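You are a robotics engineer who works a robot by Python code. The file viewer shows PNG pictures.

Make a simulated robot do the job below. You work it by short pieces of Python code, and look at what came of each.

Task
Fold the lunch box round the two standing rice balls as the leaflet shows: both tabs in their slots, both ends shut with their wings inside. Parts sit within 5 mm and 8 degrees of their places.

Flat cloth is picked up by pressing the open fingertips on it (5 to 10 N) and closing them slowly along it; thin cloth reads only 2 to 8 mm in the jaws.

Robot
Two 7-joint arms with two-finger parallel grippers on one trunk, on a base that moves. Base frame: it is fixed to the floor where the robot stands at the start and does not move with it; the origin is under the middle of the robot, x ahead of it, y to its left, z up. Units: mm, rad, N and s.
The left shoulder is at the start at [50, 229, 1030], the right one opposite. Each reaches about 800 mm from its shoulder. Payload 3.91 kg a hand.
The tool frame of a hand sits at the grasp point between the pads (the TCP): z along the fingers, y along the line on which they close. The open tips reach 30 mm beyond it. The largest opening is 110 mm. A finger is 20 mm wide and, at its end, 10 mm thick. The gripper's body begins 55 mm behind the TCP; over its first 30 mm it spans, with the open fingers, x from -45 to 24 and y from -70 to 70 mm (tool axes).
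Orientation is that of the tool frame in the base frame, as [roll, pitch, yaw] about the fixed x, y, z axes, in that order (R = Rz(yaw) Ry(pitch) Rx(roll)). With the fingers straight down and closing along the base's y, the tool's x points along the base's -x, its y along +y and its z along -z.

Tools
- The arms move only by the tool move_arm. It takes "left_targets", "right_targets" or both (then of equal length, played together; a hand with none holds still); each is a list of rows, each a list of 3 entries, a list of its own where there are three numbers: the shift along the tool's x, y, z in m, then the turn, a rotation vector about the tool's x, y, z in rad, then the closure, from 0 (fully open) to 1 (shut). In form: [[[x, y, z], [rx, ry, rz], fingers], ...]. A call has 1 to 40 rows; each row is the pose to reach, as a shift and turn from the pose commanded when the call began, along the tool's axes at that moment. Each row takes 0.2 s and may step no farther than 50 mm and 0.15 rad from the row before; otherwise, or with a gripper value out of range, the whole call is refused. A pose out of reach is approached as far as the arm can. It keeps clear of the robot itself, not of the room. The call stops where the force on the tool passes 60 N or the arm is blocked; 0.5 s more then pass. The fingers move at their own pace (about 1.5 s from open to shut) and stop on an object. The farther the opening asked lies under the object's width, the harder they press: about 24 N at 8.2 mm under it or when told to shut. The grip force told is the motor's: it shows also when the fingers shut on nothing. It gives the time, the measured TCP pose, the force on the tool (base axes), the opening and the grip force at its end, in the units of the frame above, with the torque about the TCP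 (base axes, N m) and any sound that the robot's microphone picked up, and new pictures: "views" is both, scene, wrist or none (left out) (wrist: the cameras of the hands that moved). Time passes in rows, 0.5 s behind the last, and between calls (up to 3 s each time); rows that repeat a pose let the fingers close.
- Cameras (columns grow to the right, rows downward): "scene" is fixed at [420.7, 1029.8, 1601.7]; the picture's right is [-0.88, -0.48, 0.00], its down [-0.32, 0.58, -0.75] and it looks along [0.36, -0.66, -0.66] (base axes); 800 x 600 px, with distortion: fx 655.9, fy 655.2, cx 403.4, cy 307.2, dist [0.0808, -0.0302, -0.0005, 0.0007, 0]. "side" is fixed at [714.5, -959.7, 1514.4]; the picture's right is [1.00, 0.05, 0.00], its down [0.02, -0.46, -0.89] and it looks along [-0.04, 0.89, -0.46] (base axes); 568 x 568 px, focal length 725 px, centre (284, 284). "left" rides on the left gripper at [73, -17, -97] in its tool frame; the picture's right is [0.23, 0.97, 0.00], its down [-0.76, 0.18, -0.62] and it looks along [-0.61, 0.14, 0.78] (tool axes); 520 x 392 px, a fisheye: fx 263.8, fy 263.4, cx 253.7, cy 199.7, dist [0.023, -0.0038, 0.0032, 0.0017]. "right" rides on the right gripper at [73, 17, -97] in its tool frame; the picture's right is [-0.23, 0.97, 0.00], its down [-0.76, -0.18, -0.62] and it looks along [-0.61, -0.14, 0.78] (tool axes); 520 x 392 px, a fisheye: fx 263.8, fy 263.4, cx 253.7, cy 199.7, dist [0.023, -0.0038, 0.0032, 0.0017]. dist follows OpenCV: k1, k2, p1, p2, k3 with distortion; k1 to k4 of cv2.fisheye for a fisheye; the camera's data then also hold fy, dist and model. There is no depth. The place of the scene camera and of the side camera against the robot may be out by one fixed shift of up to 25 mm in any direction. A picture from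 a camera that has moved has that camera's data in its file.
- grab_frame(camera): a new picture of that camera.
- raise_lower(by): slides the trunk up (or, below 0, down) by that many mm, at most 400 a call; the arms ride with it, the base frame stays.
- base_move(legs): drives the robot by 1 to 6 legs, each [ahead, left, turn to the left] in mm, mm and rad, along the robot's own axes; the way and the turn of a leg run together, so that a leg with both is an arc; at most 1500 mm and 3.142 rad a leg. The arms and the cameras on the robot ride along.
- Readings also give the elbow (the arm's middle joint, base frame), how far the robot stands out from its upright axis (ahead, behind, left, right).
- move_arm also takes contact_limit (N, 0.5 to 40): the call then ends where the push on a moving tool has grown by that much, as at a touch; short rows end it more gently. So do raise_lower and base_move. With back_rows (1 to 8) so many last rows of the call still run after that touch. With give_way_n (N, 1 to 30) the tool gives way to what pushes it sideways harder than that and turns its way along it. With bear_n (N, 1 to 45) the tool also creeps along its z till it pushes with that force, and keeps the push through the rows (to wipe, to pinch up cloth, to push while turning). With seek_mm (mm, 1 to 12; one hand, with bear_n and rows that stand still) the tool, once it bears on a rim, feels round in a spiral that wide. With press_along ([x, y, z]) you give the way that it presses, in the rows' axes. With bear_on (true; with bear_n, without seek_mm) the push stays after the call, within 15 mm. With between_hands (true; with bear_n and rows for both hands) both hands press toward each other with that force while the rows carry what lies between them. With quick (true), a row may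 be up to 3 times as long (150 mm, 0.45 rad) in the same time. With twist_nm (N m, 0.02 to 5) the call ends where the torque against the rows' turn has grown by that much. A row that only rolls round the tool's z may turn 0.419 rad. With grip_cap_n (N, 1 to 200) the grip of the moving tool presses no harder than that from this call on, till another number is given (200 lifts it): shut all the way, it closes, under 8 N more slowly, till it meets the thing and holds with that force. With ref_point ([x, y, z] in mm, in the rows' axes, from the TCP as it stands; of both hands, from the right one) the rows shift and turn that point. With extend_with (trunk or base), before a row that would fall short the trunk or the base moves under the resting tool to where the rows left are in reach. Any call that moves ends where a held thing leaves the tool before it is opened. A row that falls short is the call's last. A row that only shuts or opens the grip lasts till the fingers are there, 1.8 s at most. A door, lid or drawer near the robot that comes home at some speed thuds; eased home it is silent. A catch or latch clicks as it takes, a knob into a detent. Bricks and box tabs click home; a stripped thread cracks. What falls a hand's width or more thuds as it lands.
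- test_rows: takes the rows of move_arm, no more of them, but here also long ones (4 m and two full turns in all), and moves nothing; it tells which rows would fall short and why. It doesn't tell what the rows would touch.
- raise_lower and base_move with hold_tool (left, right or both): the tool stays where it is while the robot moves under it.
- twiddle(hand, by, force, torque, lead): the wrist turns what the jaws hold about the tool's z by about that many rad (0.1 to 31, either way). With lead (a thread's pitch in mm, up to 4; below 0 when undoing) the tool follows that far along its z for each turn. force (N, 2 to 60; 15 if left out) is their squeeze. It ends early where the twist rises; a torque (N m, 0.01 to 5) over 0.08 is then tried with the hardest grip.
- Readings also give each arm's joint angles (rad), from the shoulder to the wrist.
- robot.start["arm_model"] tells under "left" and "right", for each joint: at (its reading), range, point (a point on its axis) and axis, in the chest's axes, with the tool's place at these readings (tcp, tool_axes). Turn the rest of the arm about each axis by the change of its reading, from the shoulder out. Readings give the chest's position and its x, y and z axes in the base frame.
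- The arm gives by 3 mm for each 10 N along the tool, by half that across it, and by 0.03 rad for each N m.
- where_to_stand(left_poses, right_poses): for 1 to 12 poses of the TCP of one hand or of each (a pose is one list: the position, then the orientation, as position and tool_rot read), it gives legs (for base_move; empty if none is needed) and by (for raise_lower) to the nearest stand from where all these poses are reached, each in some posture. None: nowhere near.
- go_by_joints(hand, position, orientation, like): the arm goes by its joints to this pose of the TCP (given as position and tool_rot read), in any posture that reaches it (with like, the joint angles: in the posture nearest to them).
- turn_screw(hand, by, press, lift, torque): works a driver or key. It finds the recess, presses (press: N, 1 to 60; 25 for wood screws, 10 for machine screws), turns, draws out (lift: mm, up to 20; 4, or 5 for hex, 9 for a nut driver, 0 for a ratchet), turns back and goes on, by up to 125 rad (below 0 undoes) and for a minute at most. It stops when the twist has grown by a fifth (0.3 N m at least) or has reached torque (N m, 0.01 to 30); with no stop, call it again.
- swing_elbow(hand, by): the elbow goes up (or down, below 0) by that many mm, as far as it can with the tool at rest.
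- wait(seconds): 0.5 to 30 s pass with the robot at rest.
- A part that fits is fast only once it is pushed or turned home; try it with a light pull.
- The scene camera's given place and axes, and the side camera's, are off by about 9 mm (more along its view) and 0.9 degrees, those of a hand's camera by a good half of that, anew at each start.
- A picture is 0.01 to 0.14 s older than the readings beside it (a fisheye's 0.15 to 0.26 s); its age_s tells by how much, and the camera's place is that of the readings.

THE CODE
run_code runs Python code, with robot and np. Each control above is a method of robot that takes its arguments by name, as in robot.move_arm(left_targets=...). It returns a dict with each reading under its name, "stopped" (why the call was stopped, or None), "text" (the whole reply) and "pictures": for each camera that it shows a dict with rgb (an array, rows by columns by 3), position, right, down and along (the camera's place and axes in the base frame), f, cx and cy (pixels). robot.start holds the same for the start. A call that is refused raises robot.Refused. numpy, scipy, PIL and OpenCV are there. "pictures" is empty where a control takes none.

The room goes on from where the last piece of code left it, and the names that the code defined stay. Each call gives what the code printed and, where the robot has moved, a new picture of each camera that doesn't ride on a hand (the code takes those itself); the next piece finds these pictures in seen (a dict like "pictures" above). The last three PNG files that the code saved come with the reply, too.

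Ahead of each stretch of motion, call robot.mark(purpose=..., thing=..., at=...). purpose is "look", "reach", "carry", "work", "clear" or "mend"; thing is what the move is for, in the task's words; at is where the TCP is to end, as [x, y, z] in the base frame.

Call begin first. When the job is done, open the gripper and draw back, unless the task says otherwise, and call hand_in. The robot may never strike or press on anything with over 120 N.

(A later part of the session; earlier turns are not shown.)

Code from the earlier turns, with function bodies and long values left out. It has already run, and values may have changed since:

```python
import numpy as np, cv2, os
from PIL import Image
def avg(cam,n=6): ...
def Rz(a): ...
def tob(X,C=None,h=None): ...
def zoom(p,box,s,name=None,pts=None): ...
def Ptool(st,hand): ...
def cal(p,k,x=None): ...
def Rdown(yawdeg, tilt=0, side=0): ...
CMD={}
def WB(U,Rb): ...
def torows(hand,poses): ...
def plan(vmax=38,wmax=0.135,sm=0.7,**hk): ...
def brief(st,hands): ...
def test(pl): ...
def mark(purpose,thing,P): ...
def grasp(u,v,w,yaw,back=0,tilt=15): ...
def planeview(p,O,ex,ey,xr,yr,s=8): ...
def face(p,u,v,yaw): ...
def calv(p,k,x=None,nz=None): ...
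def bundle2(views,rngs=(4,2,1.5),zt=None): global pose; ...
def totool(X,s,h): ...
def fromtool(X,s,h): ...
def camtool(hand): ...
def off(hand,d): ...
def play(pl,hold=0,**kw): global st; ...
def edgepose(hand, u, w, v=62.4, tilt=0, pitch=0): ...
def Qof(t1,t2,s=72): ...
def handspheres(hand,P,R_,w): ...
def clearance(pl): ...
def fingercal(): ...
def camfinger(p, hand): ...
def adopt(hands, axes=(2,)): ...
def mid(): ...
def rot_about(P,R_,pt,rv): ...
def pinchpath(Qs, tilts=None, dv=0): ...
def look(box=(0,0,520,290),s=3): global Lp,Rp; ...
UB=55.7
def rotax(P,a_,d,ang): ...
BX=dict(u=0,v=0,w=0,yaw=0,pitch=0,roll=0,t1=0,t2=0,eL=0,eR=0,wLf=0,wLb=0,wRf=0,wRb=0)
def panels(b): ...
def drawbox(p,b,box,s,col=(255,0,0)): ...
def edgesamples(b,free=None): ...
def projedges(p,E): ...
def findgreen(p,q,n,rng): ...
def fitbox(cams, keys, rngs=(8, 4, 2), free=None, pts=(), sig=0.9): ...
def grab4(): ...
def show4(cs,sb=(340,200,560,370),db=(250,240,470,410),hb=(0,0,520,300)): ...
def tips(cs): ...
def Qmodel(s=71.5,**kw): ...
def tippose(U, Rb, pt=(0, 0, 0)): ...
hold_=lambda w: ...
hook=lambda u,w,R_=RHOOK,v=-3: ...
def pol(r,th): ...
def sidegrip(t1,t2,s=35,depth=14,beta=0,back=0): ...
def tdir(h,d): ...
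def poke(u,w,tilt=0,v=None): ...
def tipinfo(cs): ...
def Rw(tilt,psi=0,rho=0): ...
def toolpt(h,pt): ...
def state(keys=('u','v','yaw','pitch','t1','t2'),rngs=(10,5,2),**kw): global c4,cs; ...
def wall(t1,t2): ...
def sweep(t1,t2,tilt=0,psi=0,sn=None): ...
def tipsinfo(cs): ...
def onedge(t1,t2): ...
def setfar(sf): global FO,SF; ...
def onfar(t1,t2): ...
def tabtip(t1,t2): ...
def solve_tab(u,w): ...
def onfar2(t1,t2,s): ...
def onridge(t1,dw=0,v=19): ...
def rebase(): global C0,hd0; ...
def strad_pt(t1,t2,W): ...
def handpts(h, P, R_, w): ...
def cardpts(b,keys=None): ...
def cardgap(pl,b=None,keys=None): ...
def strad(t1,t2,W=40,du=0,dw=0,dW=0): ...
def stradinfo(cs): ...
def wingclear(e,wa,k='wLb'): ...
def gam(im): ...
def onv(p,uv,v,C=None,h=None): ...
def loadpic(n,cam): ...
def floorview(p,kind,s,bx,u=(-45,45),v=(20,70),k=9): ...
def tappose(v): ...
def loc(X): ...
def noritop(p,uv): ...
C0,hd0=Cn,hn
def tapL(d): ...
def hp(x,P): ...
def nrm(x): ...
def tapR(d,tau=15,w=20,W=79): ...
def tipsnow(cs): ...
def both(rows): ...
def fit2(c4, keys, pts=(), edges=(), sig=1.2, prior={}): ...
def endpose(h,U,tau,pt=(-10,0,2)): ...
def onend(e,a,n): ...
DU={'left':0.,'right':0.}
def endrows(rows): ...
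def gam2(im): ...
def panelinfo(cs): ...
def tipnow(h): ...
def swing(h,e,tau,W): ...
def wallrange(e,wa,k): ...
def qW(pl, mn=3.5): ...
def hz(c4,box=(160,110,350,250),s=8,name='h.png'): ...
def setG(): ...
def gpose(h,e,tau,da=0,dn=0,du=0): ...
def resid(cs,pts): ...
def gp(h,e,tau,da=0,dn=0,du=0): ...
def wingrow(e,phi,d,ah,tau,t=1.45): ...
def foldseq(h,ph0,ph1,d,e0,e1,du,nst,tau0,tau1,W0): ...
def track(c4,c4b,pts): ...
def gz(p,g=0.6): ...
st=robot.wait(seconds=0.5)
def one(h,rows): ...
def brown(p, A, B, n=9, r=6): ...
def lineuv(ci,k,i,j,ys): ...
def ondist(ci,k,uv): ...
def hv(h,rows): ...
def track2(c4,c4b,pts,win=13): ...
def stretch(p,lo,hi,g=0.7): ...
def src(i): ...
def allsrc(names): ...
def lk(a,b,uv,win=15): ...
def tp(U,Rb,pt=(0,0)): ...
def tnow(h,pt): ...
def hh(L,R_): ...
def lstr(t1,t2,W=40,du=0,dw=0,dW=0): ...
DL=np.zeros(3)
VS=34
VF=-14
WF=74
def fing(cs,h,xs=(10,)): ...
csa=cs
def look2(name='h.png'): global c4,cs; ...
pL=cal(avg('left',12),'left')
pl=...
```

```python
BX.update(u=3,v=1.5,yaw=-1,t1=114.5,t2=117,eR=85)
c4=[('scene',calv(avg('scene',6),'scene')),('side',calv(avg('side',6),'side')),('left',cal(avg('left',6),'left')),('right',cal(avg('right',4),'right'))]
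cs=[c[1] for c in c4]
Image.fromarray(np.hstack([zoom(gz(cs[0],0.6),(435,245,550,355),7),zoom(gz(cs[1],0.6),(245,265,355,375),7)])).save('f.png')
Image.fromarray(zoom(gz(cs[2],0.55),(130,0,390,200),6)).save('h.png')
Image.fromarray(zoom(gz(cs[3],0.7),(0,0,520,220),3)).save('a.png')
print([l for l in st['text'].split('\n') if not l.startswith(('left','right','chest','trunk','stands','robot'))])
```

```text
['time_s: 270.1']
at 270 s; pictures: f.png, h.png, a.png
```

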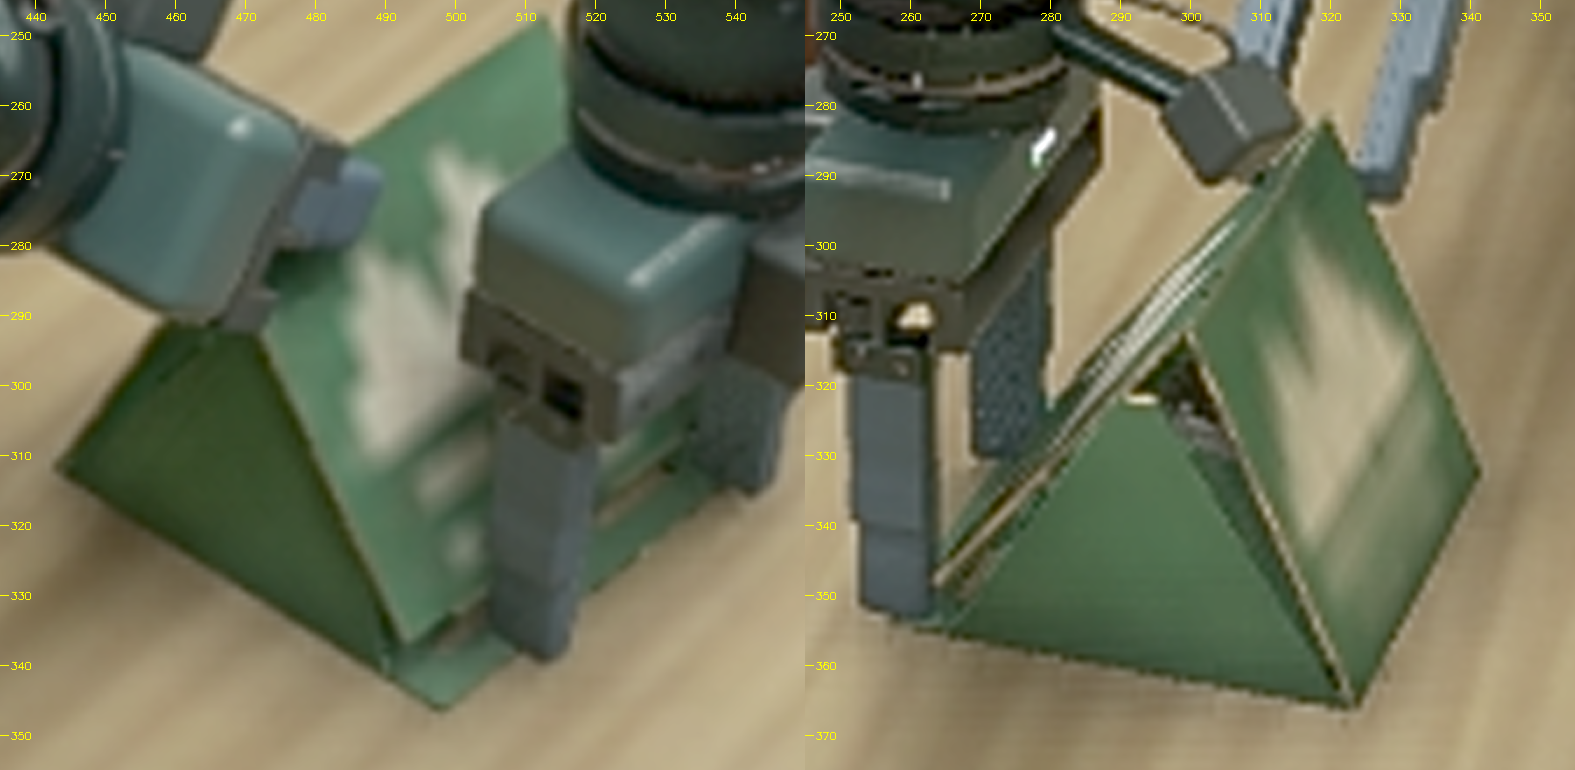

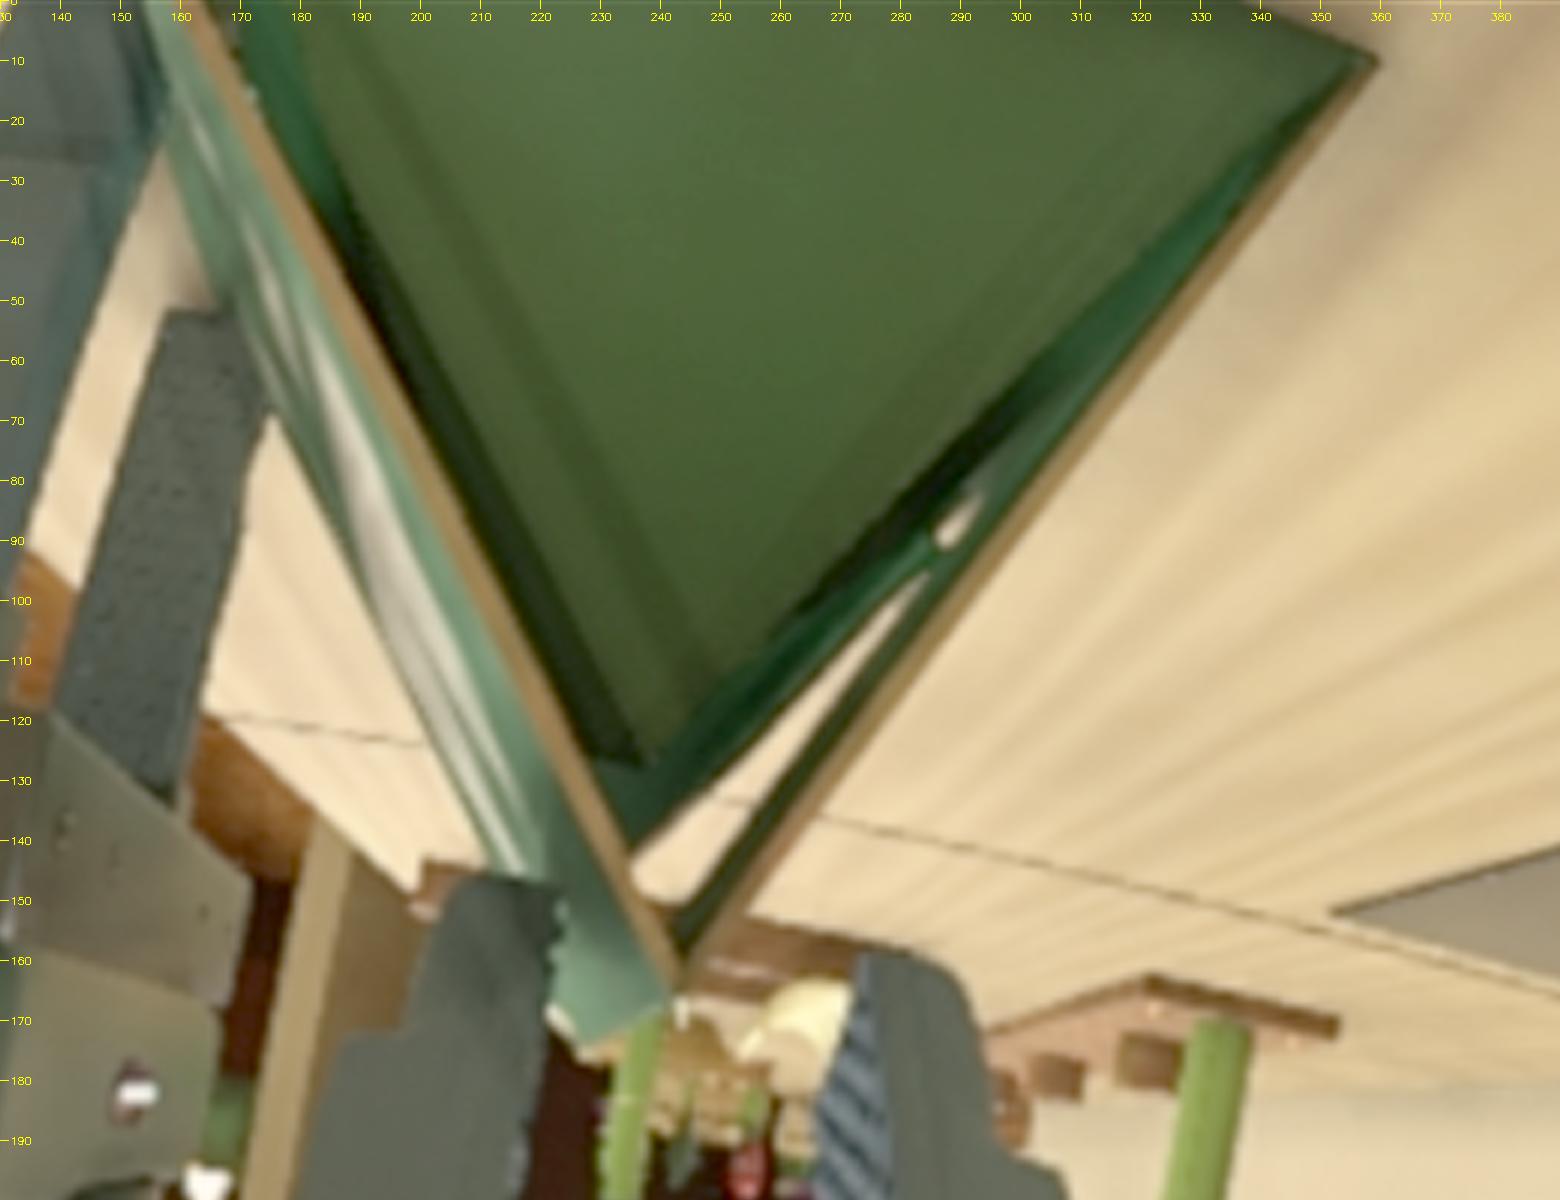

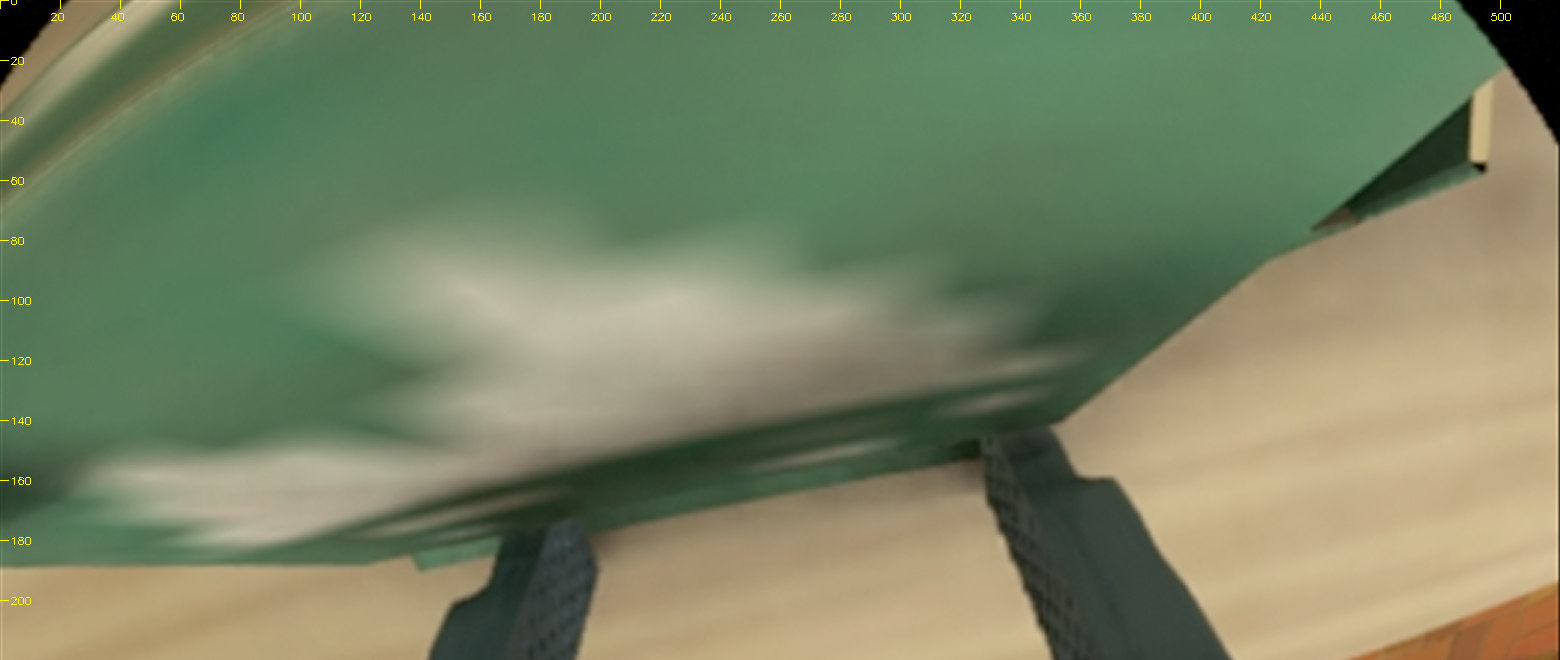

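```python
pts=[(0,'base',0,(497.8,346.3)),(0,'base',1,(442.7,311.7)),(0,'front',1,(492.8,337)),(0,'back',2,(512.7,248)),
 (1,'base',1,(341.8,332.3)),(1,'base',2,(323.3,366)),(1,'back',1,(319.3,281.7)),(1,'back',2,(299.5,311.7)),(1,'front',10,(263.6,348)),(1,'endR',3,(290.7,321.8)),(1,'endR',4,(295.3,322)),
 (2,'base',1,(359.5,10.2)),(2,'back',1,(244,163)),(2,'endL',4,(238.3,127.5)),
 (3,'base',0,(140.3,189.6)),(3,'front',1,(124,188)),(3,'front',10,(351,141)),(3,'endR',3,(493,56))]
ed=[(2,'front',0,1,(205,77.5)),(2,'front',0,1,(170,12)),(2,'endL',5,6,(263,104))]
cs=fit2(c4,['u','v','yaw','t1','t2','eL','eR'],pts=pts,edges=ed); resid(cs,pts)
fing(cs,'left'); fing(cs,'right')
def wallgap(X,b=None):
    b=b or BX; A_,d,n=wall(b['t1'],b['t2']); A_=loc(A_); a=np.radians(b['t1']); nb=np.array([np.sin(a),0,-np.cos(a)])
    return X
b0={**BX,'u':0,'v':0,'yaw':0}; pn=panels(b0); print('ridge',pn['front'][0],'foot',pn['front'][1],'tab',pn['front'][3],'endL tip',pn['endL'][[2,3]],'endR',pn['endR'][[2,3]])
A_=pn['front'][0]; d=(pn['front'][1]-A_); d/=np.linalg.norm(d); nf=np.array([d[2],0,-d[0]]); print('nf',nf,'gap tipL',(A_-pn['endL'][[1,2,3]])@nf-0.75)
```

```text
rms 0.67 {'u': (3.8, 0.4), 'v': (0.6, 0.6), 'yaw': (-1.1, 0.2), 't1': (115.0, 0.3), 't2': (117.4, 0.2), 'eL': (105.8, 7.0), 'eR': (83.1, 0.7)} [-0.44  0.68  0.05  0.08 -0.18 -1.25]
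[(0, 'base', 0, [-0.1, 0.9]), (0, 'base', 1, [-0.6, 0.5]), (0, 'front', 1, [0.0, 1.0]), (0, 'back', 2, [-0.3, -0.2]), (1, 'base', 1, [0.0, -0.0]), (1, 'base', 2, [0.6, 0.4]), (1, 'back', 1, [0.3, -0.2]), (1, 'back', 2, [-0.2, 0.5]), (1, 'front', 10, [-0.5, 0.8]), (1, 'endR', 3, [-1.1, 0.2]), (1, 'endR', 4, [-0.0, 0.9]), (2, 'base', 1, [0.8, 0.6]), (2, 'back', 1, [0.5, -2.4]), (2, 'endL', 4, [0.8, 0.2]), (3, 'base', 0, [-0.1, 0.4]), (3, 'front', 1, [-0.6, -0.3]), (3, 'front', 10, [0.9, -0.6]), (3, 'endR', 3, [-0.1, 0.2])]
left 10 cam [ 0.5 34.5 92.9] read [ 1.  31.9 93. ] cmd [ 6.2 34.  89.5]
left 10 cam [26.6 34.8 92.9] read [27.1 32.2 92.9] cmd [32.3 34.5 89.5]
right 10 cam [-59.   23.2   1.7] read [-60.8  23.8   2. ] cmd [-66.   20.8 -13.2]
right 10 cam [-59.1 -51.    1.9] read [-60.8 -50.4   2.2] cmd [-64.6 -53.4 -12.4]
ridge [  9.02  62.4  101.02] foot [-58.01  62.4   14.17] tab [-59.23  43.5   12.59] endL tip [[-11.    42.32  71.56]
 [ -5.1   39.35  82.04]] endR [[-11.   -71.2   73.82]
 [ -5.1  -72.51  84.64]]
nf [-0.79  0.    0.61] gap tipL [ 9.89  1.4  -0.34]
at 270 s; pictures: none, as the robot has not moved
```

```python
rebase()
RST=Rdown(270,54)
def backpt(t1,w): a=np.radians(t1-90); return UB-(w-0.75)*np.tan(a)+0.75/np.cos(a)
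def lback(t1,w,W=40): return (*tp(np.array([backpt(t1,w)-W/2,VS,w])+DL,RST,(10,0)),W)
print(tnow('left',(10,0)),tnow('right',(10,0)),tob(fromtool([10,0,30],st,'right')))
RFL=Rdown(-180,1.5)
u0=tnow('left',(10,0))[0]
kl=[(*tp([12,VS,91.5],RST,(10,0)),24),(*tp([6,VS,89],RST,(10,0)),24),(*tp([2,VS,86],RST,(10,0)),32),(*lback(115.5,82),0.7)]
kr=[(*tp([-61.3,VF-1,-9],RFL,(10,0)),WF,0.6),(*tp([-61.3,VF-1,-2],RFL,(10,0)),WF),(*tp([-61.3,VF-1,4.5],RFL,(10,0)),WF),(*tp([-69,VF-1,6],RFL,(10,0)),WF,0.8)]
pl=qW(plan(3.0,left=kl,right=kr)); print([round(float(x[2])) for x in pl['left']])
print([np.round(tob(x[0]+x[1]@[10,0,30])[[0,2]]+[0,2],1).tolist() for x in pl['left']]); print([np.round(tob(x[0]+x[1]@[10,0,30])[[0,2]]+[0,2],1).tolist() for x in pl['right']])
test(pl); clearance(pl)
mark('mend','front wall of the lunch box, let out to free the left end',pl['left'][-1][0])
play(pl,hold=2)
def look3():
    global c4,cs
    c4=grab4(); cs=[c[1] for c in c4]
    Image.fromarray(np.hstack([zoom(gz(cs[0],0.6),(435,245,550,355),7),zoom(gz(cs[1],0.6),(245,265,355,375),7)])).save('f.png')
    Image.fromarray(np.vstack([zoom(gz(cs[2],0.55),(130,0,442,200),5),zoom(gz(cs[3],0.7),(0,0,520,220),3)])).save('h.png')
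look3()
```

```text
C0 [699.84 177.04 802.41] hd -15.996579643437522
[19.27 34.28 89.54] [-65.31 -16.29 -12.8 ] [-60.76 -13.35   0.11]
[24, 24, 24, 24, 24, 24, 24, 28, 32, 32, 40, 40, 40, 40]
[[18.7, 89.7], [16.9, 90.2], [14.6, 90.8], [12.3, 91.1], [10.0, 90.6], [7.8, 89.7], [5.7, 88.7], [3.8, 87.3], [2.1, 86.0], [0.7, 84.8], [-0.5, 83.7], [-1.5, 82.6], [-2.1, 82.1], [-2.2, 82.0]]
[[-65.0, -12.5], [-64.1, -11.7], [-62.9, -10.5], [-61.9, -9.1], [-61.4, -7.0], [-61.3, -4.2], [-61.3, -1.3], [-61.3, 1.5], [-61.9, 3.8], [-63.5, 4.9], [-65.7, 5.4], [-67.7, 5.8], [-68.8, 6.0], [-69.0, 6.0]]
14 rows: every row is in reach
hand-hand 6.0 10 leaflet 109.0 0 table 57.0 q {'left': array([ 1.78,  0.82, -1.89,  1.87, -0.73,  0.65,  2.16]), 'right': array([ 1.78,  0.34, -1.82,  1.91, -1.42,  1.34,  1.53])}
t=273.4 stopped=None
 left: box [ -3.52  50.96 105.69] err [-1.29 -1.43 -0.04] rot [-0.59 -0.03  0.22] F [1.29 0.58 2.  ] w 40.4 g 0.6 q [ 1.78  0.81 -1.89  1.89 -0.74  0.63  2.17]
 right: box [-79.49 -15.34  35.79] err [-1.28 -0.34  1.54] rot [-0.03 -0.22  0.05] F [-0.85  0.07 -0.4 ] w 74.1 g 0.1 q [ 1.78  0.34 -1.82  1.92 -1.41  1.34  1.53]
 # left_mean force: [1.3, 0.28, 2.04]
 # right_mean force: [-1.11, -0.24, -0.35]
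 # left joints allow a turn about the tool's z of: [5.411, -1.745]
 # right joints allow a turn about the tool's z of: [2.094, -4.538]
at 273 s; pictures: scene, side, f.png, h.png
```

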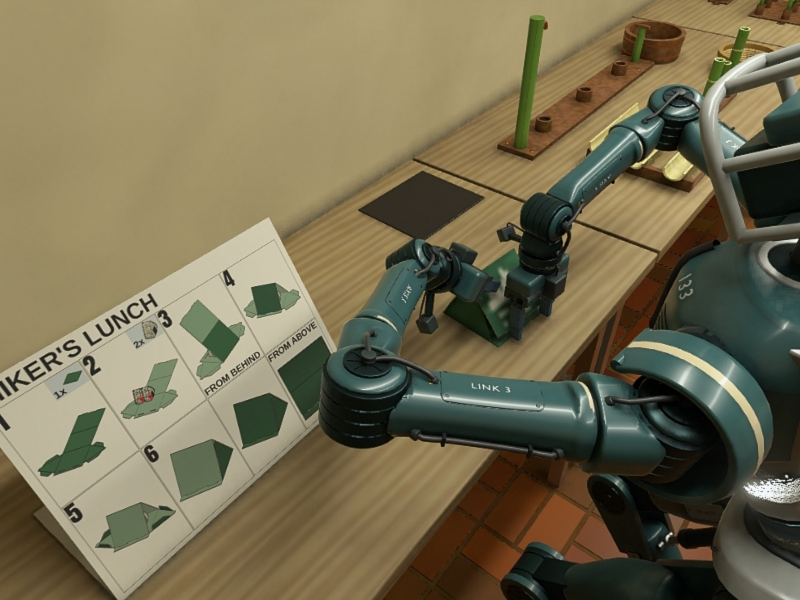

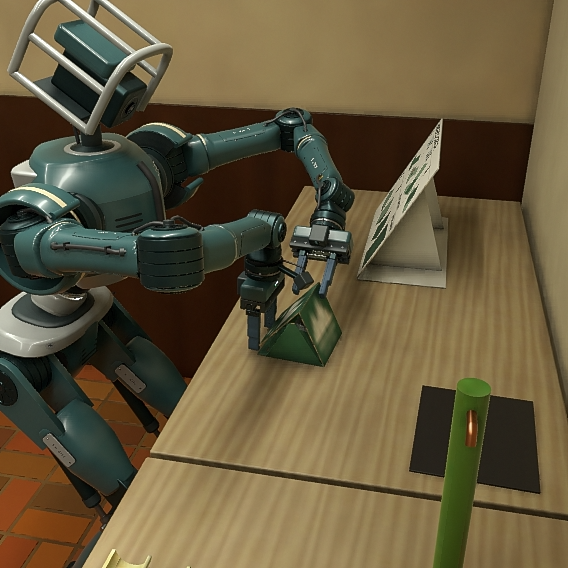

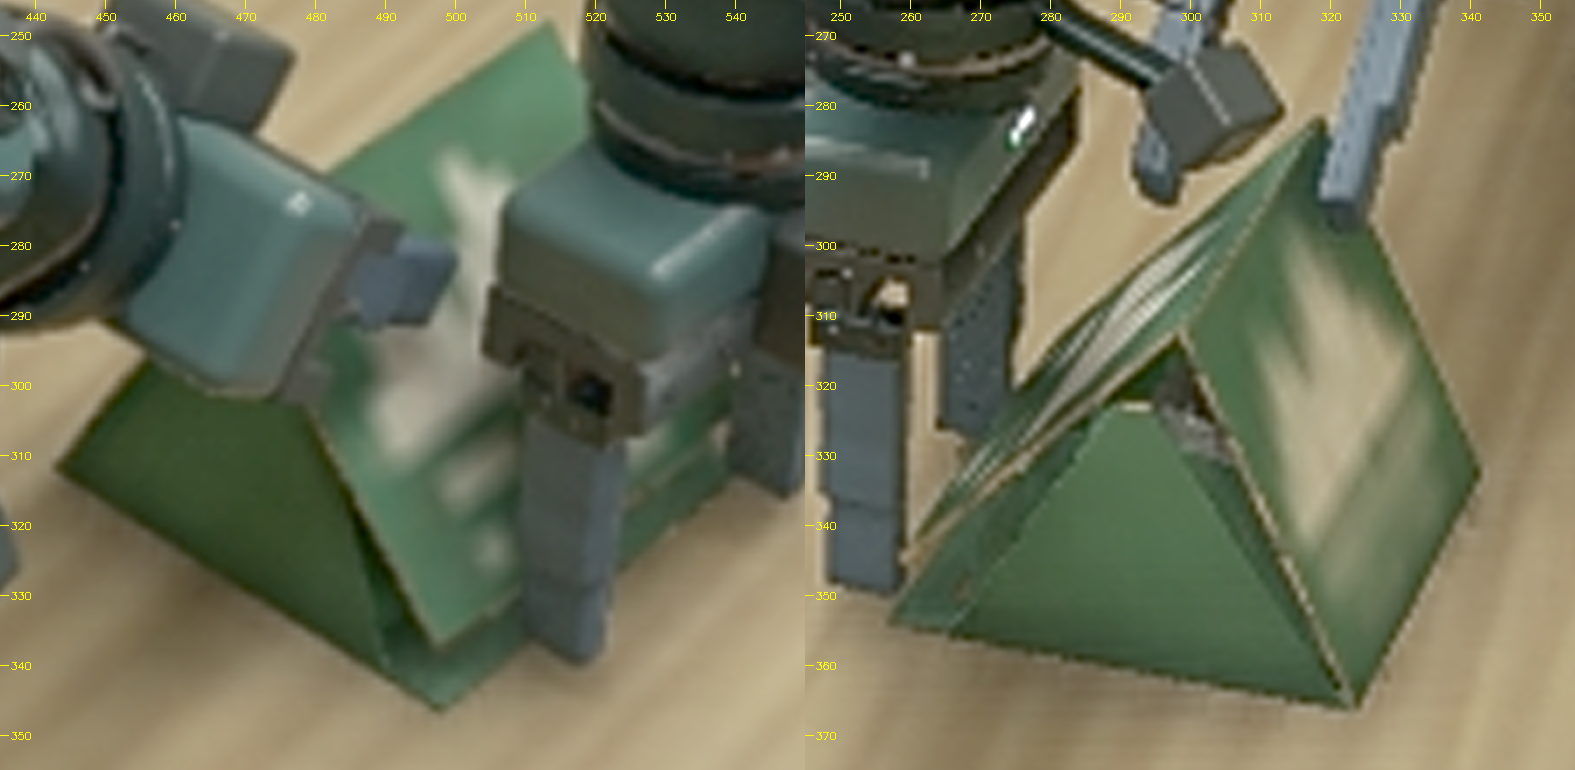

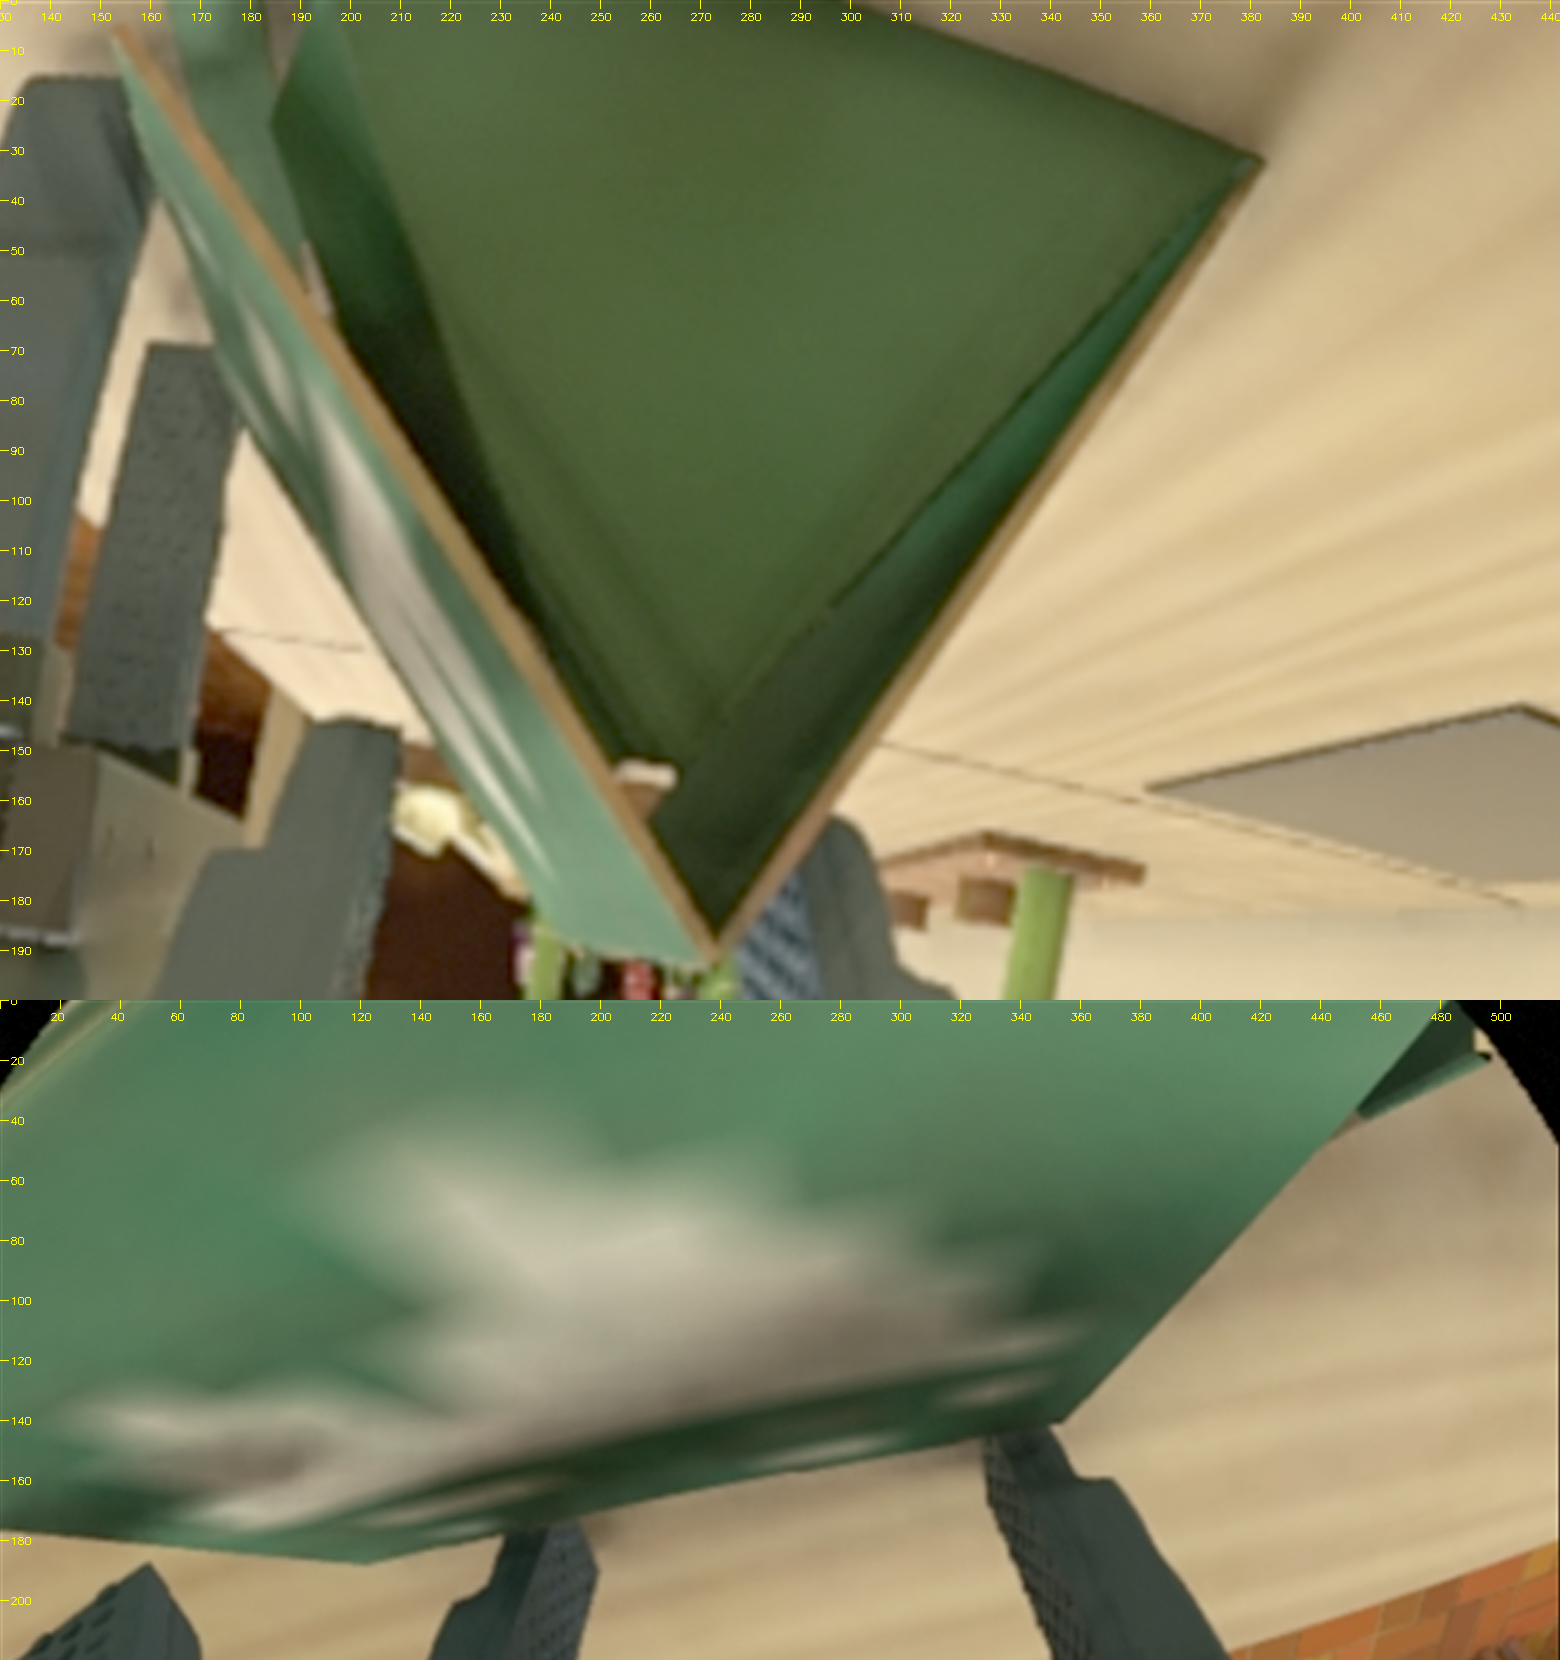

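```python
c4=[('scene',calv(avg('scene',6),'scene')),('side',calv(avg('side',6),'side')),('left',cal(avg('left',10),'left')),('right',cal(avg('right',4),'right'))]
BX.update(t1=115.7,t2=110,wLf=70,wLb=70,wRf=70,wRb=70)
pts=[(0,'base',0,(497.8,346.3)),(0,'base',1,(442.7,311.7)),(0,'front',1,(497.6,337.3)),(0,'back',2,(513.5,248.3)),
 (1,'base',1,(341.8,332.3)),(1,'base',2,(323.3,366)),(1,'base',3,(257,354)),(1,'back',1,(318.5,282)),(1,'back',2,(298.5,312.2)),(1,'front',10,(258.8,345)),(1,'endR',3,(289.8,323)),(1,'endR',4,(294.6,323.2)),
 (2,'base',1,(383,32.2)),(2,'back',1,(273.3,191)),(2,'front',1,(153.5,5)),(2,'wLf',1,(184.2,24.5)),
 (3,'front',1,(122,187.5)),(3,'front',10,(353.5,140.5)),(3,'endR',3,(494,19))]
ed=[(2,'front',0,1,(213,94)),(2,'back',0,1,(330,112)),(2,'endL',3,4,(259,152.3)),(2,'endL',5,6,(297,121)),(2,'endL',5,6,(345,67)),(2,'endL',1,2,(212,52)),(2,'endL',1,2,(229,100))]
cs=fit2(c4,['u','v','yaw','t1','t2','eL','eR','wLf'],pts=pts,edges=ed); resid(cs,pts)
fing(cs,'left'); fing(cs,'right')
b0={**BX,'u':0,'v':0,'yaw':0}; pn=panels(b0); print('ridge',pn['front'][0],'foot',pn['front'][1],'tab',pn['front'][3],'endL tip',pn['endL'][[2,3]])
A_=pn['front'][0]; d=(pn['front'][1]-A_); d/=np.linalg.norm(d); nf=np.array([d[2],0,-d[0]]); print('gap endL',(A_-pn['endL'][[1,2,3]])@nf-0.75,'wing',(A_-pn['wLf'])@nf-1.5,pn['wLf'])
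Image.fromarray(np.vstack([zoom(stretch(cs[2],0,50),(150,0,400,200),5),drawbox(stretch(cs[2],0,50),BX,(150,0,400,200),5)])).save('h.png')
Image.fromarray(np.hstack([zoom(stretch(cs[1],0,130),(250,300,335,372),9),drawbox(stretch(cs[1],0,130),BX,(250,300,335,372),9)])).save('f.png')
```

```text
rms 0.42 {'u': (-0.3, 0.4), 'v': (-0.4, 0.5), 'yaw': (0.1, 0.2), 't1': (115.5, 0.2), 't2': (112.0, 0.2), 'eL': (104.1, 2.9), 'eR': (82.1, 0.5), 'wLf': (59.4, 2.0)} [-0.13 -0.16  1.94  0.68  0.16 -0.05]
[(0, 'base', 0, [0.3, 0.9]), (0, 'base', 1, [-0.4, 0.5]), (0, 'front', 1, [-0.3, 0.7]), (0, 'back', 2, [-0.5, -0.1]), (1, 'base', 1, [-0.2, 0.0]), (1, 'base', 2, [0.5, 0.5]), (1, 'base', 3, [-0.3, 0.1]), (1, 'back', 1, [0.3, -0.3]), (1, 'back', 2, [0.2, 0.2]), (1, 'front', 10, [-0.2, 0.5]), (1, 'endR', 3, [-0.6, -0.4]), (1, 'endR', 4, [0.2, 0.4]), (2, 'base', 1, [-0.1, 0.7]), (2, 'back', 1, [0.4, -0.1]), (2, 'front', 1, [-0.3, -0.1]), (2, 'wLf', 1, [0.0, -0.0]), (3, 'front', 1, [-0.2, 0.2]), (3, 'front', 10, [0.2, -0.7]), (3, 'endR', 3, [-0.0, 0.1])]
left 10 cam [-22.6  34.1  81.7] read [-23.   32.9  81.8] cmd [-22.1  34.5  82. ]
left 10 cam [17.8 34.  82.1] read [17.3 33.1 82.2] cmd [18.3 34.4 82. ]
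right 10 cam [-68.8  23.5   5.6] read [-70.1  22.2   7.5] cmd [-68.7  22.6   6. ]
right 10 cam [-68.9 -50.6   5.6] read [-70.2 -51.9   7.5] cmd [-68.8 -51.5   6. ]
ridge [  8.08  62.4  100.57] foot [-66.1   62.4   19.75] tab [-67.45  43.5   18.27] endL tip [[-11.    44.48  72.13]
 [ -5.1   41.82  82.71]]
gap endL [19.2   4.42  1.62] wing [18.45 10.45  1.44  3.67] [[-47.2   59.87  10.84]
 [-52.97  41.13  16.37]
 [-30.95  31.72  53.69]
 [-11.    44.48  72.13]]
at 273 s; pictures: h.png, f.png
```

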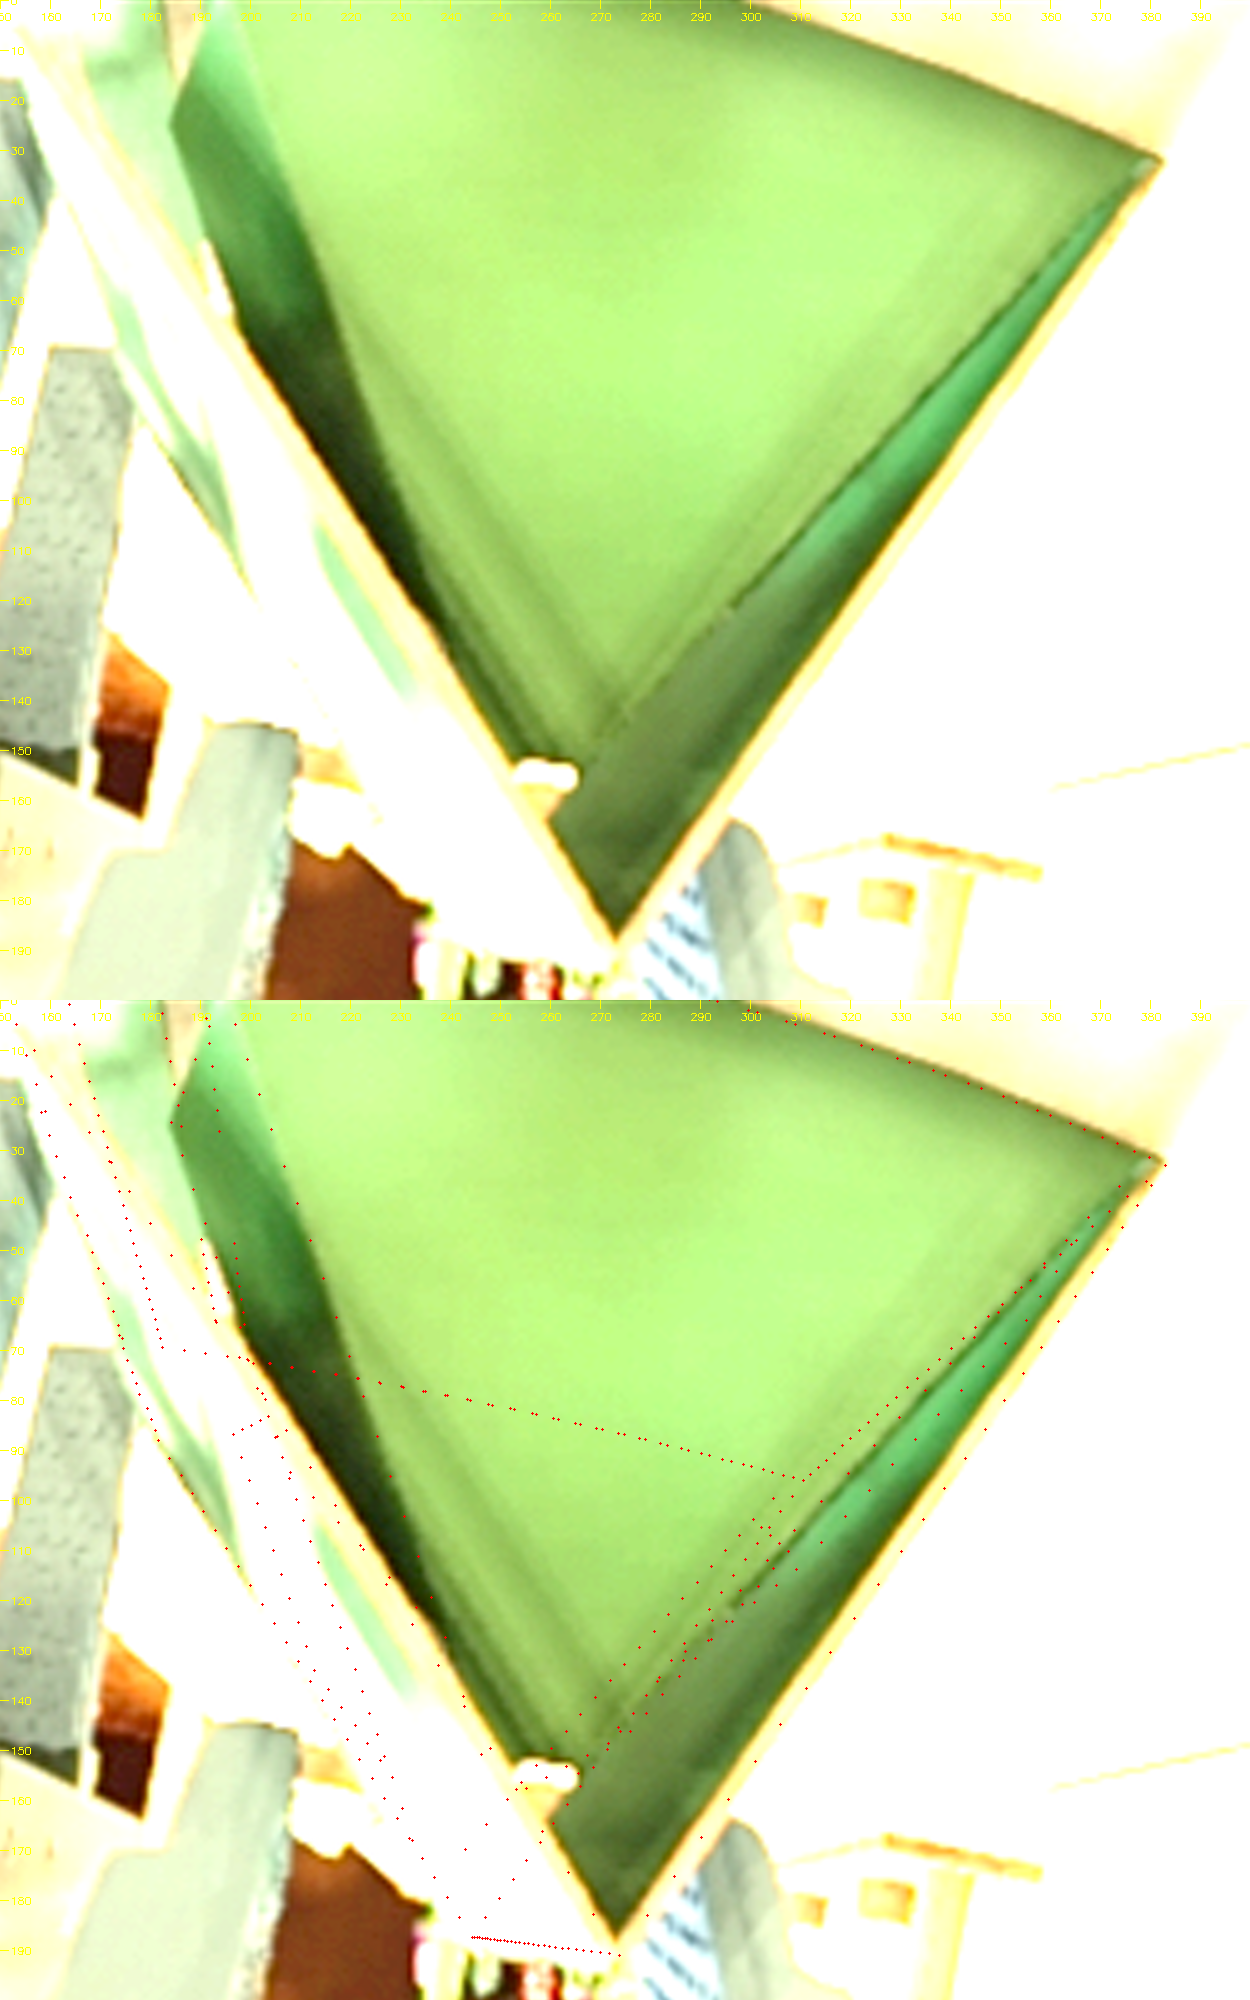

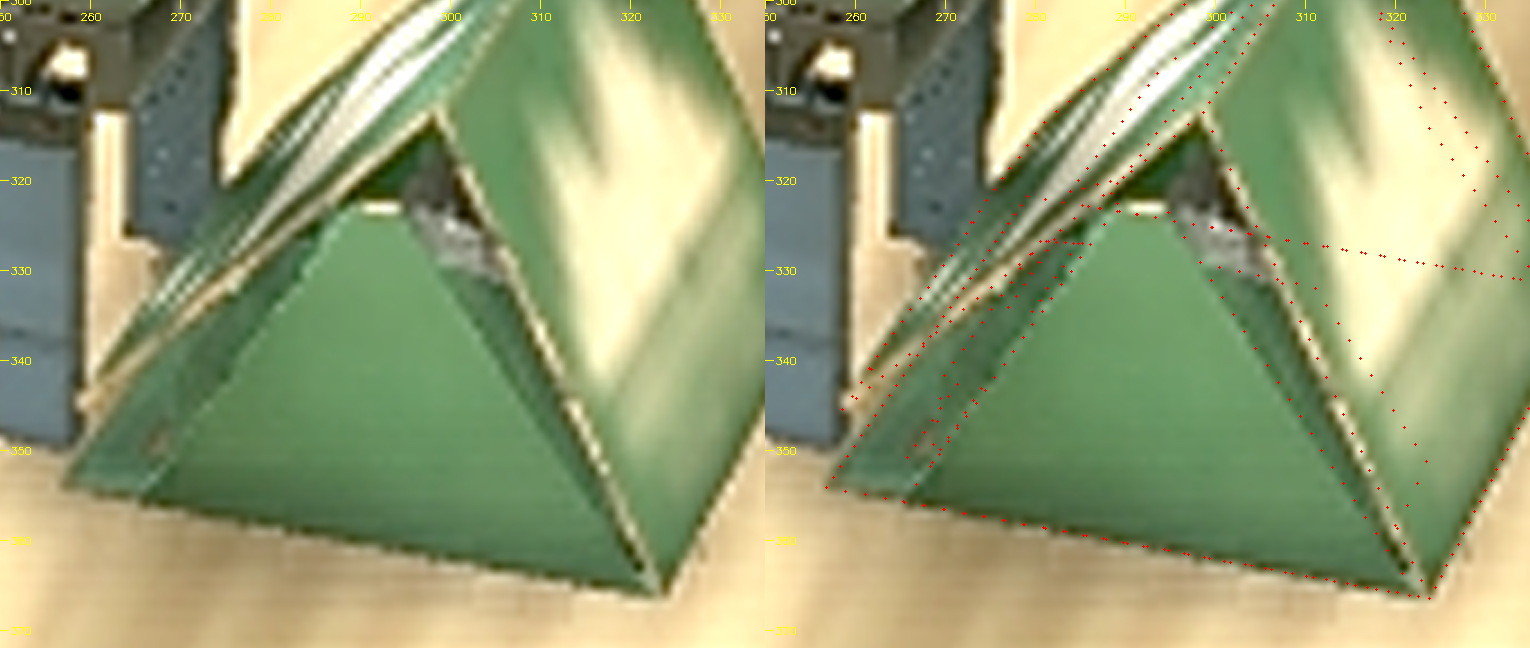

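```python
rebase(); BX.update(wLb=70,wRf=65,wRb=72)
DL=np.array([0.3,0,0])
tl=lstr(115.7,112.7); print(strad_pt(115.7,112.7,40))
kl=[(*tl,0.14)]
DU.update(right=0.)
kr=[(*CMD['right'],WF),(*tp([-73,VF-1,7],RFL,(10,0)),WF,0.2),(*tp([-92,-30,24],Rdown(-188,4),(10,0)),60),(*tp([-98,-88,42],Rdown(-220,17),(10,0)),36),(*tp([-48,-116,36],Rdown(-254,33),(10,0)),14),(*endpose('right',(-4,88,42),40),8,0.7),(*endpose('right',(0,*onend(82,42,-3.0)),40),8,0.25)]
pl=plan(26,left=kl,right=kr[1:])
n0=3
pl={'left':pl['left']+[pl['left'][-1]]*n0,'right':[(*CMD['right'],WF)]*n0+pl['right']}
pl=qW(pl)
print([np.round(tob(x[0]+x[1]@[10,0,30])[[0,2]]+[0,2],1).tolist() for x in pl['left'][:8]]); print([round(float(x[2])) for x in pl['right']])
test(pl); o=clearance(pl); print(o[:,0].round()); cardgap(pl)
```

```text
C0 [699.46 176.71 802.41] hd -15.903547842002698
(array([ 1.99,  0.  , 72.53]), np.float64(31.296804346816504), np.float64(37.94277084187596))
[[-1.8, 81.9], [-1.6, 81.4], [-1.4, 80.9], [-1.1, 80.3], [-0.9, 79.7], [-0.6, 79.1], [-0.4, 78.6], [-0.1, 78.0]]
[74, 74, 74, 74, 74, 60, 55, 49, 44, 39, 34, 29, 25, 20, 16, 16, 8, 8, 8, 8, 8, 8]
22 rows: every row is in reach
hand-hand 8.0 0 leaflet 112.0 18 table 58.0 q {'left': array([ 1.75,  0.81, -1.89,  1.86, -0.73,  0.64,  2.14]), 'right': array([ 1.66,  0.89, -1.79,  1.86, -1.05,  0.88,  2.3 ])}
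[  8.   9.   9.  11.  17.  25.  31.  38.  50.  64.  79.  93. 109. 117. 123. 124. 124. 120. 114. 109. 106. 106.]
left card gap [1. 1. 1. 1. 1. 1. 1. 1. 2. 1. 1. 1. 2. 1. 1. 1. 2. 2. 2. 2. 2. 2.]
right card gap [ 3.  3.  3.  2.  4. 10. 16. 19. 20. 22. 21. 21. 22. 22. 25. 24. 23. 19. 13.  8.  5.  4.]
at 273 s; pictures: scene, side
```

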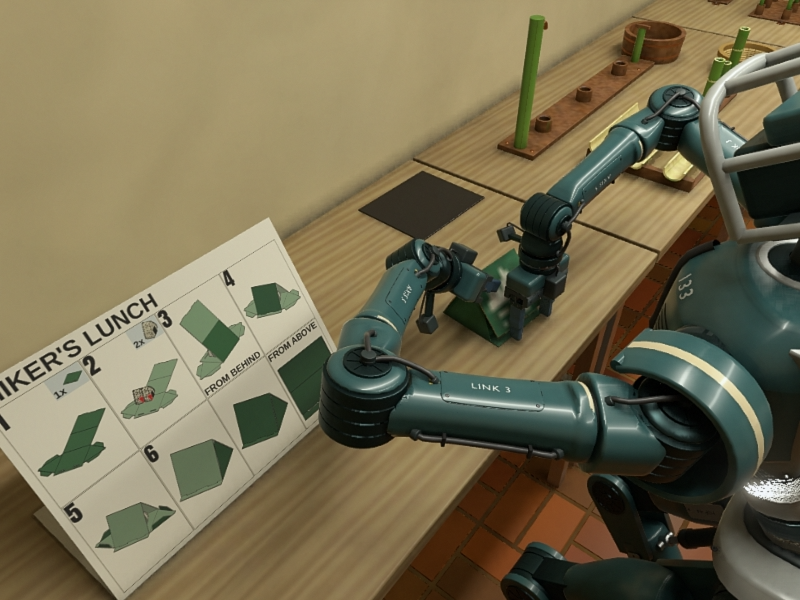

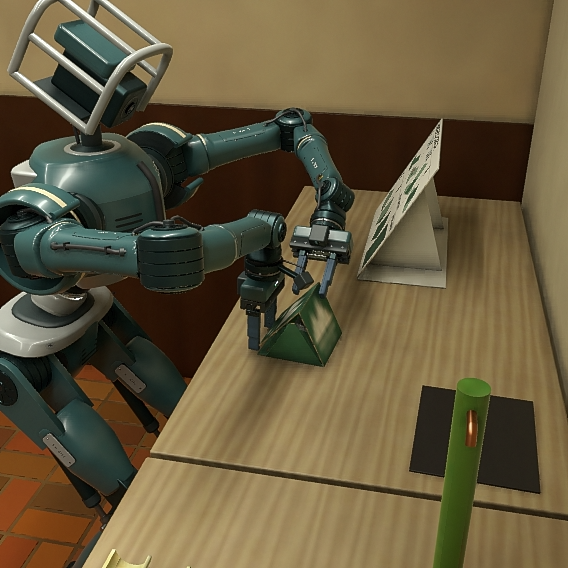

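```python
pL_=plan(2.6,left=[tl])['left']; pR_=plan(26,right=kr[1:])['right']
n0=len(pL_)-1
pl={'left':pL_+[pL_[-1]]*(len(pR_)-1),'right':[(*CMD['right'],WF)]*n0+pR_}
pl=qW(pl); print(n0,len(pl['left']),len(pl['right']))
o=clearance(pl); cardgap(pl)
mark('mend','right end of the lunch box, guarded while the roof is opened',pl['right'][-1][0])
play(pl,hold=1)
def look4():
    global c4,cs
    c4=grab4(); cs=[c[1] for c in c4]
    Image.fromarray(np.hstack([zoom(gz(cs[0],0.6),(435,245,550,355),7),zoom(gz(cs[1],0.6),(245,265,355,375),7)])).save('f.png')
    Image.fromarray(np.vstack([zoom(gz(cs[2],0.55),(130,0,430,240),4.4),zoom(gz(cs[3],0.6),(110,80,410,290),4.4)])).save('h.png')
look4()
```

```text
6 25 25
hand-hand 9.0 0 leaflet 112.0 6 table 58.0 q {'left': array([ 1.75,  0.81, -1.89,  1.86, -0.73,  0.64,  2.14]), 'right': array([ 1.66,  0.89, -1.79,  1.86, -1.05,  0.88,  2.3 ])}
left card gap [1. 1. 1. 1. 1. 2. 2. 2. 2. 2. 2. 2. 2. 2. 2. 2. 2. 2. 2. 2. 2. 2. 2. 2. 2.]
right card gap [ 3.  3.  3.  3.  3.  3.  2.  4. 10. 16. 19. 20. 22. 21. 21. 22. 22. 25. 24. 23. 19. 13.  8.  5.  4.]
t=278.7 stopped=None
 left: box [ 0.23 50.79 96.39] err [-2.06 -1.6   0.13] rot [-0.23 -0.2   0.28] F [-0.95  0.04  1.7 ] w 40.7 g 0.5 q [ 1.76  0.81 -1.89  1.87 -0.73  0.63  2.15]
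 right: box [ -1.9  -97.57  56.09] err [-1.9   0.59 -0.39] rot [ 0.2  -0.16 -0.15] F [-0.45 -0.23 -0.2 ] w 7.6 g 0.1 q [ 1.66  0.91 -1.77  1.87 -1.06  0.88  2.31]
 # left joints allow a turn about the tool's z of: [5.411, -1.745]
 # right joints allow a turn about the tool's z of: [1.222, -5.411]
at 279 s; pictures: scene, side, f.png, h.png
```

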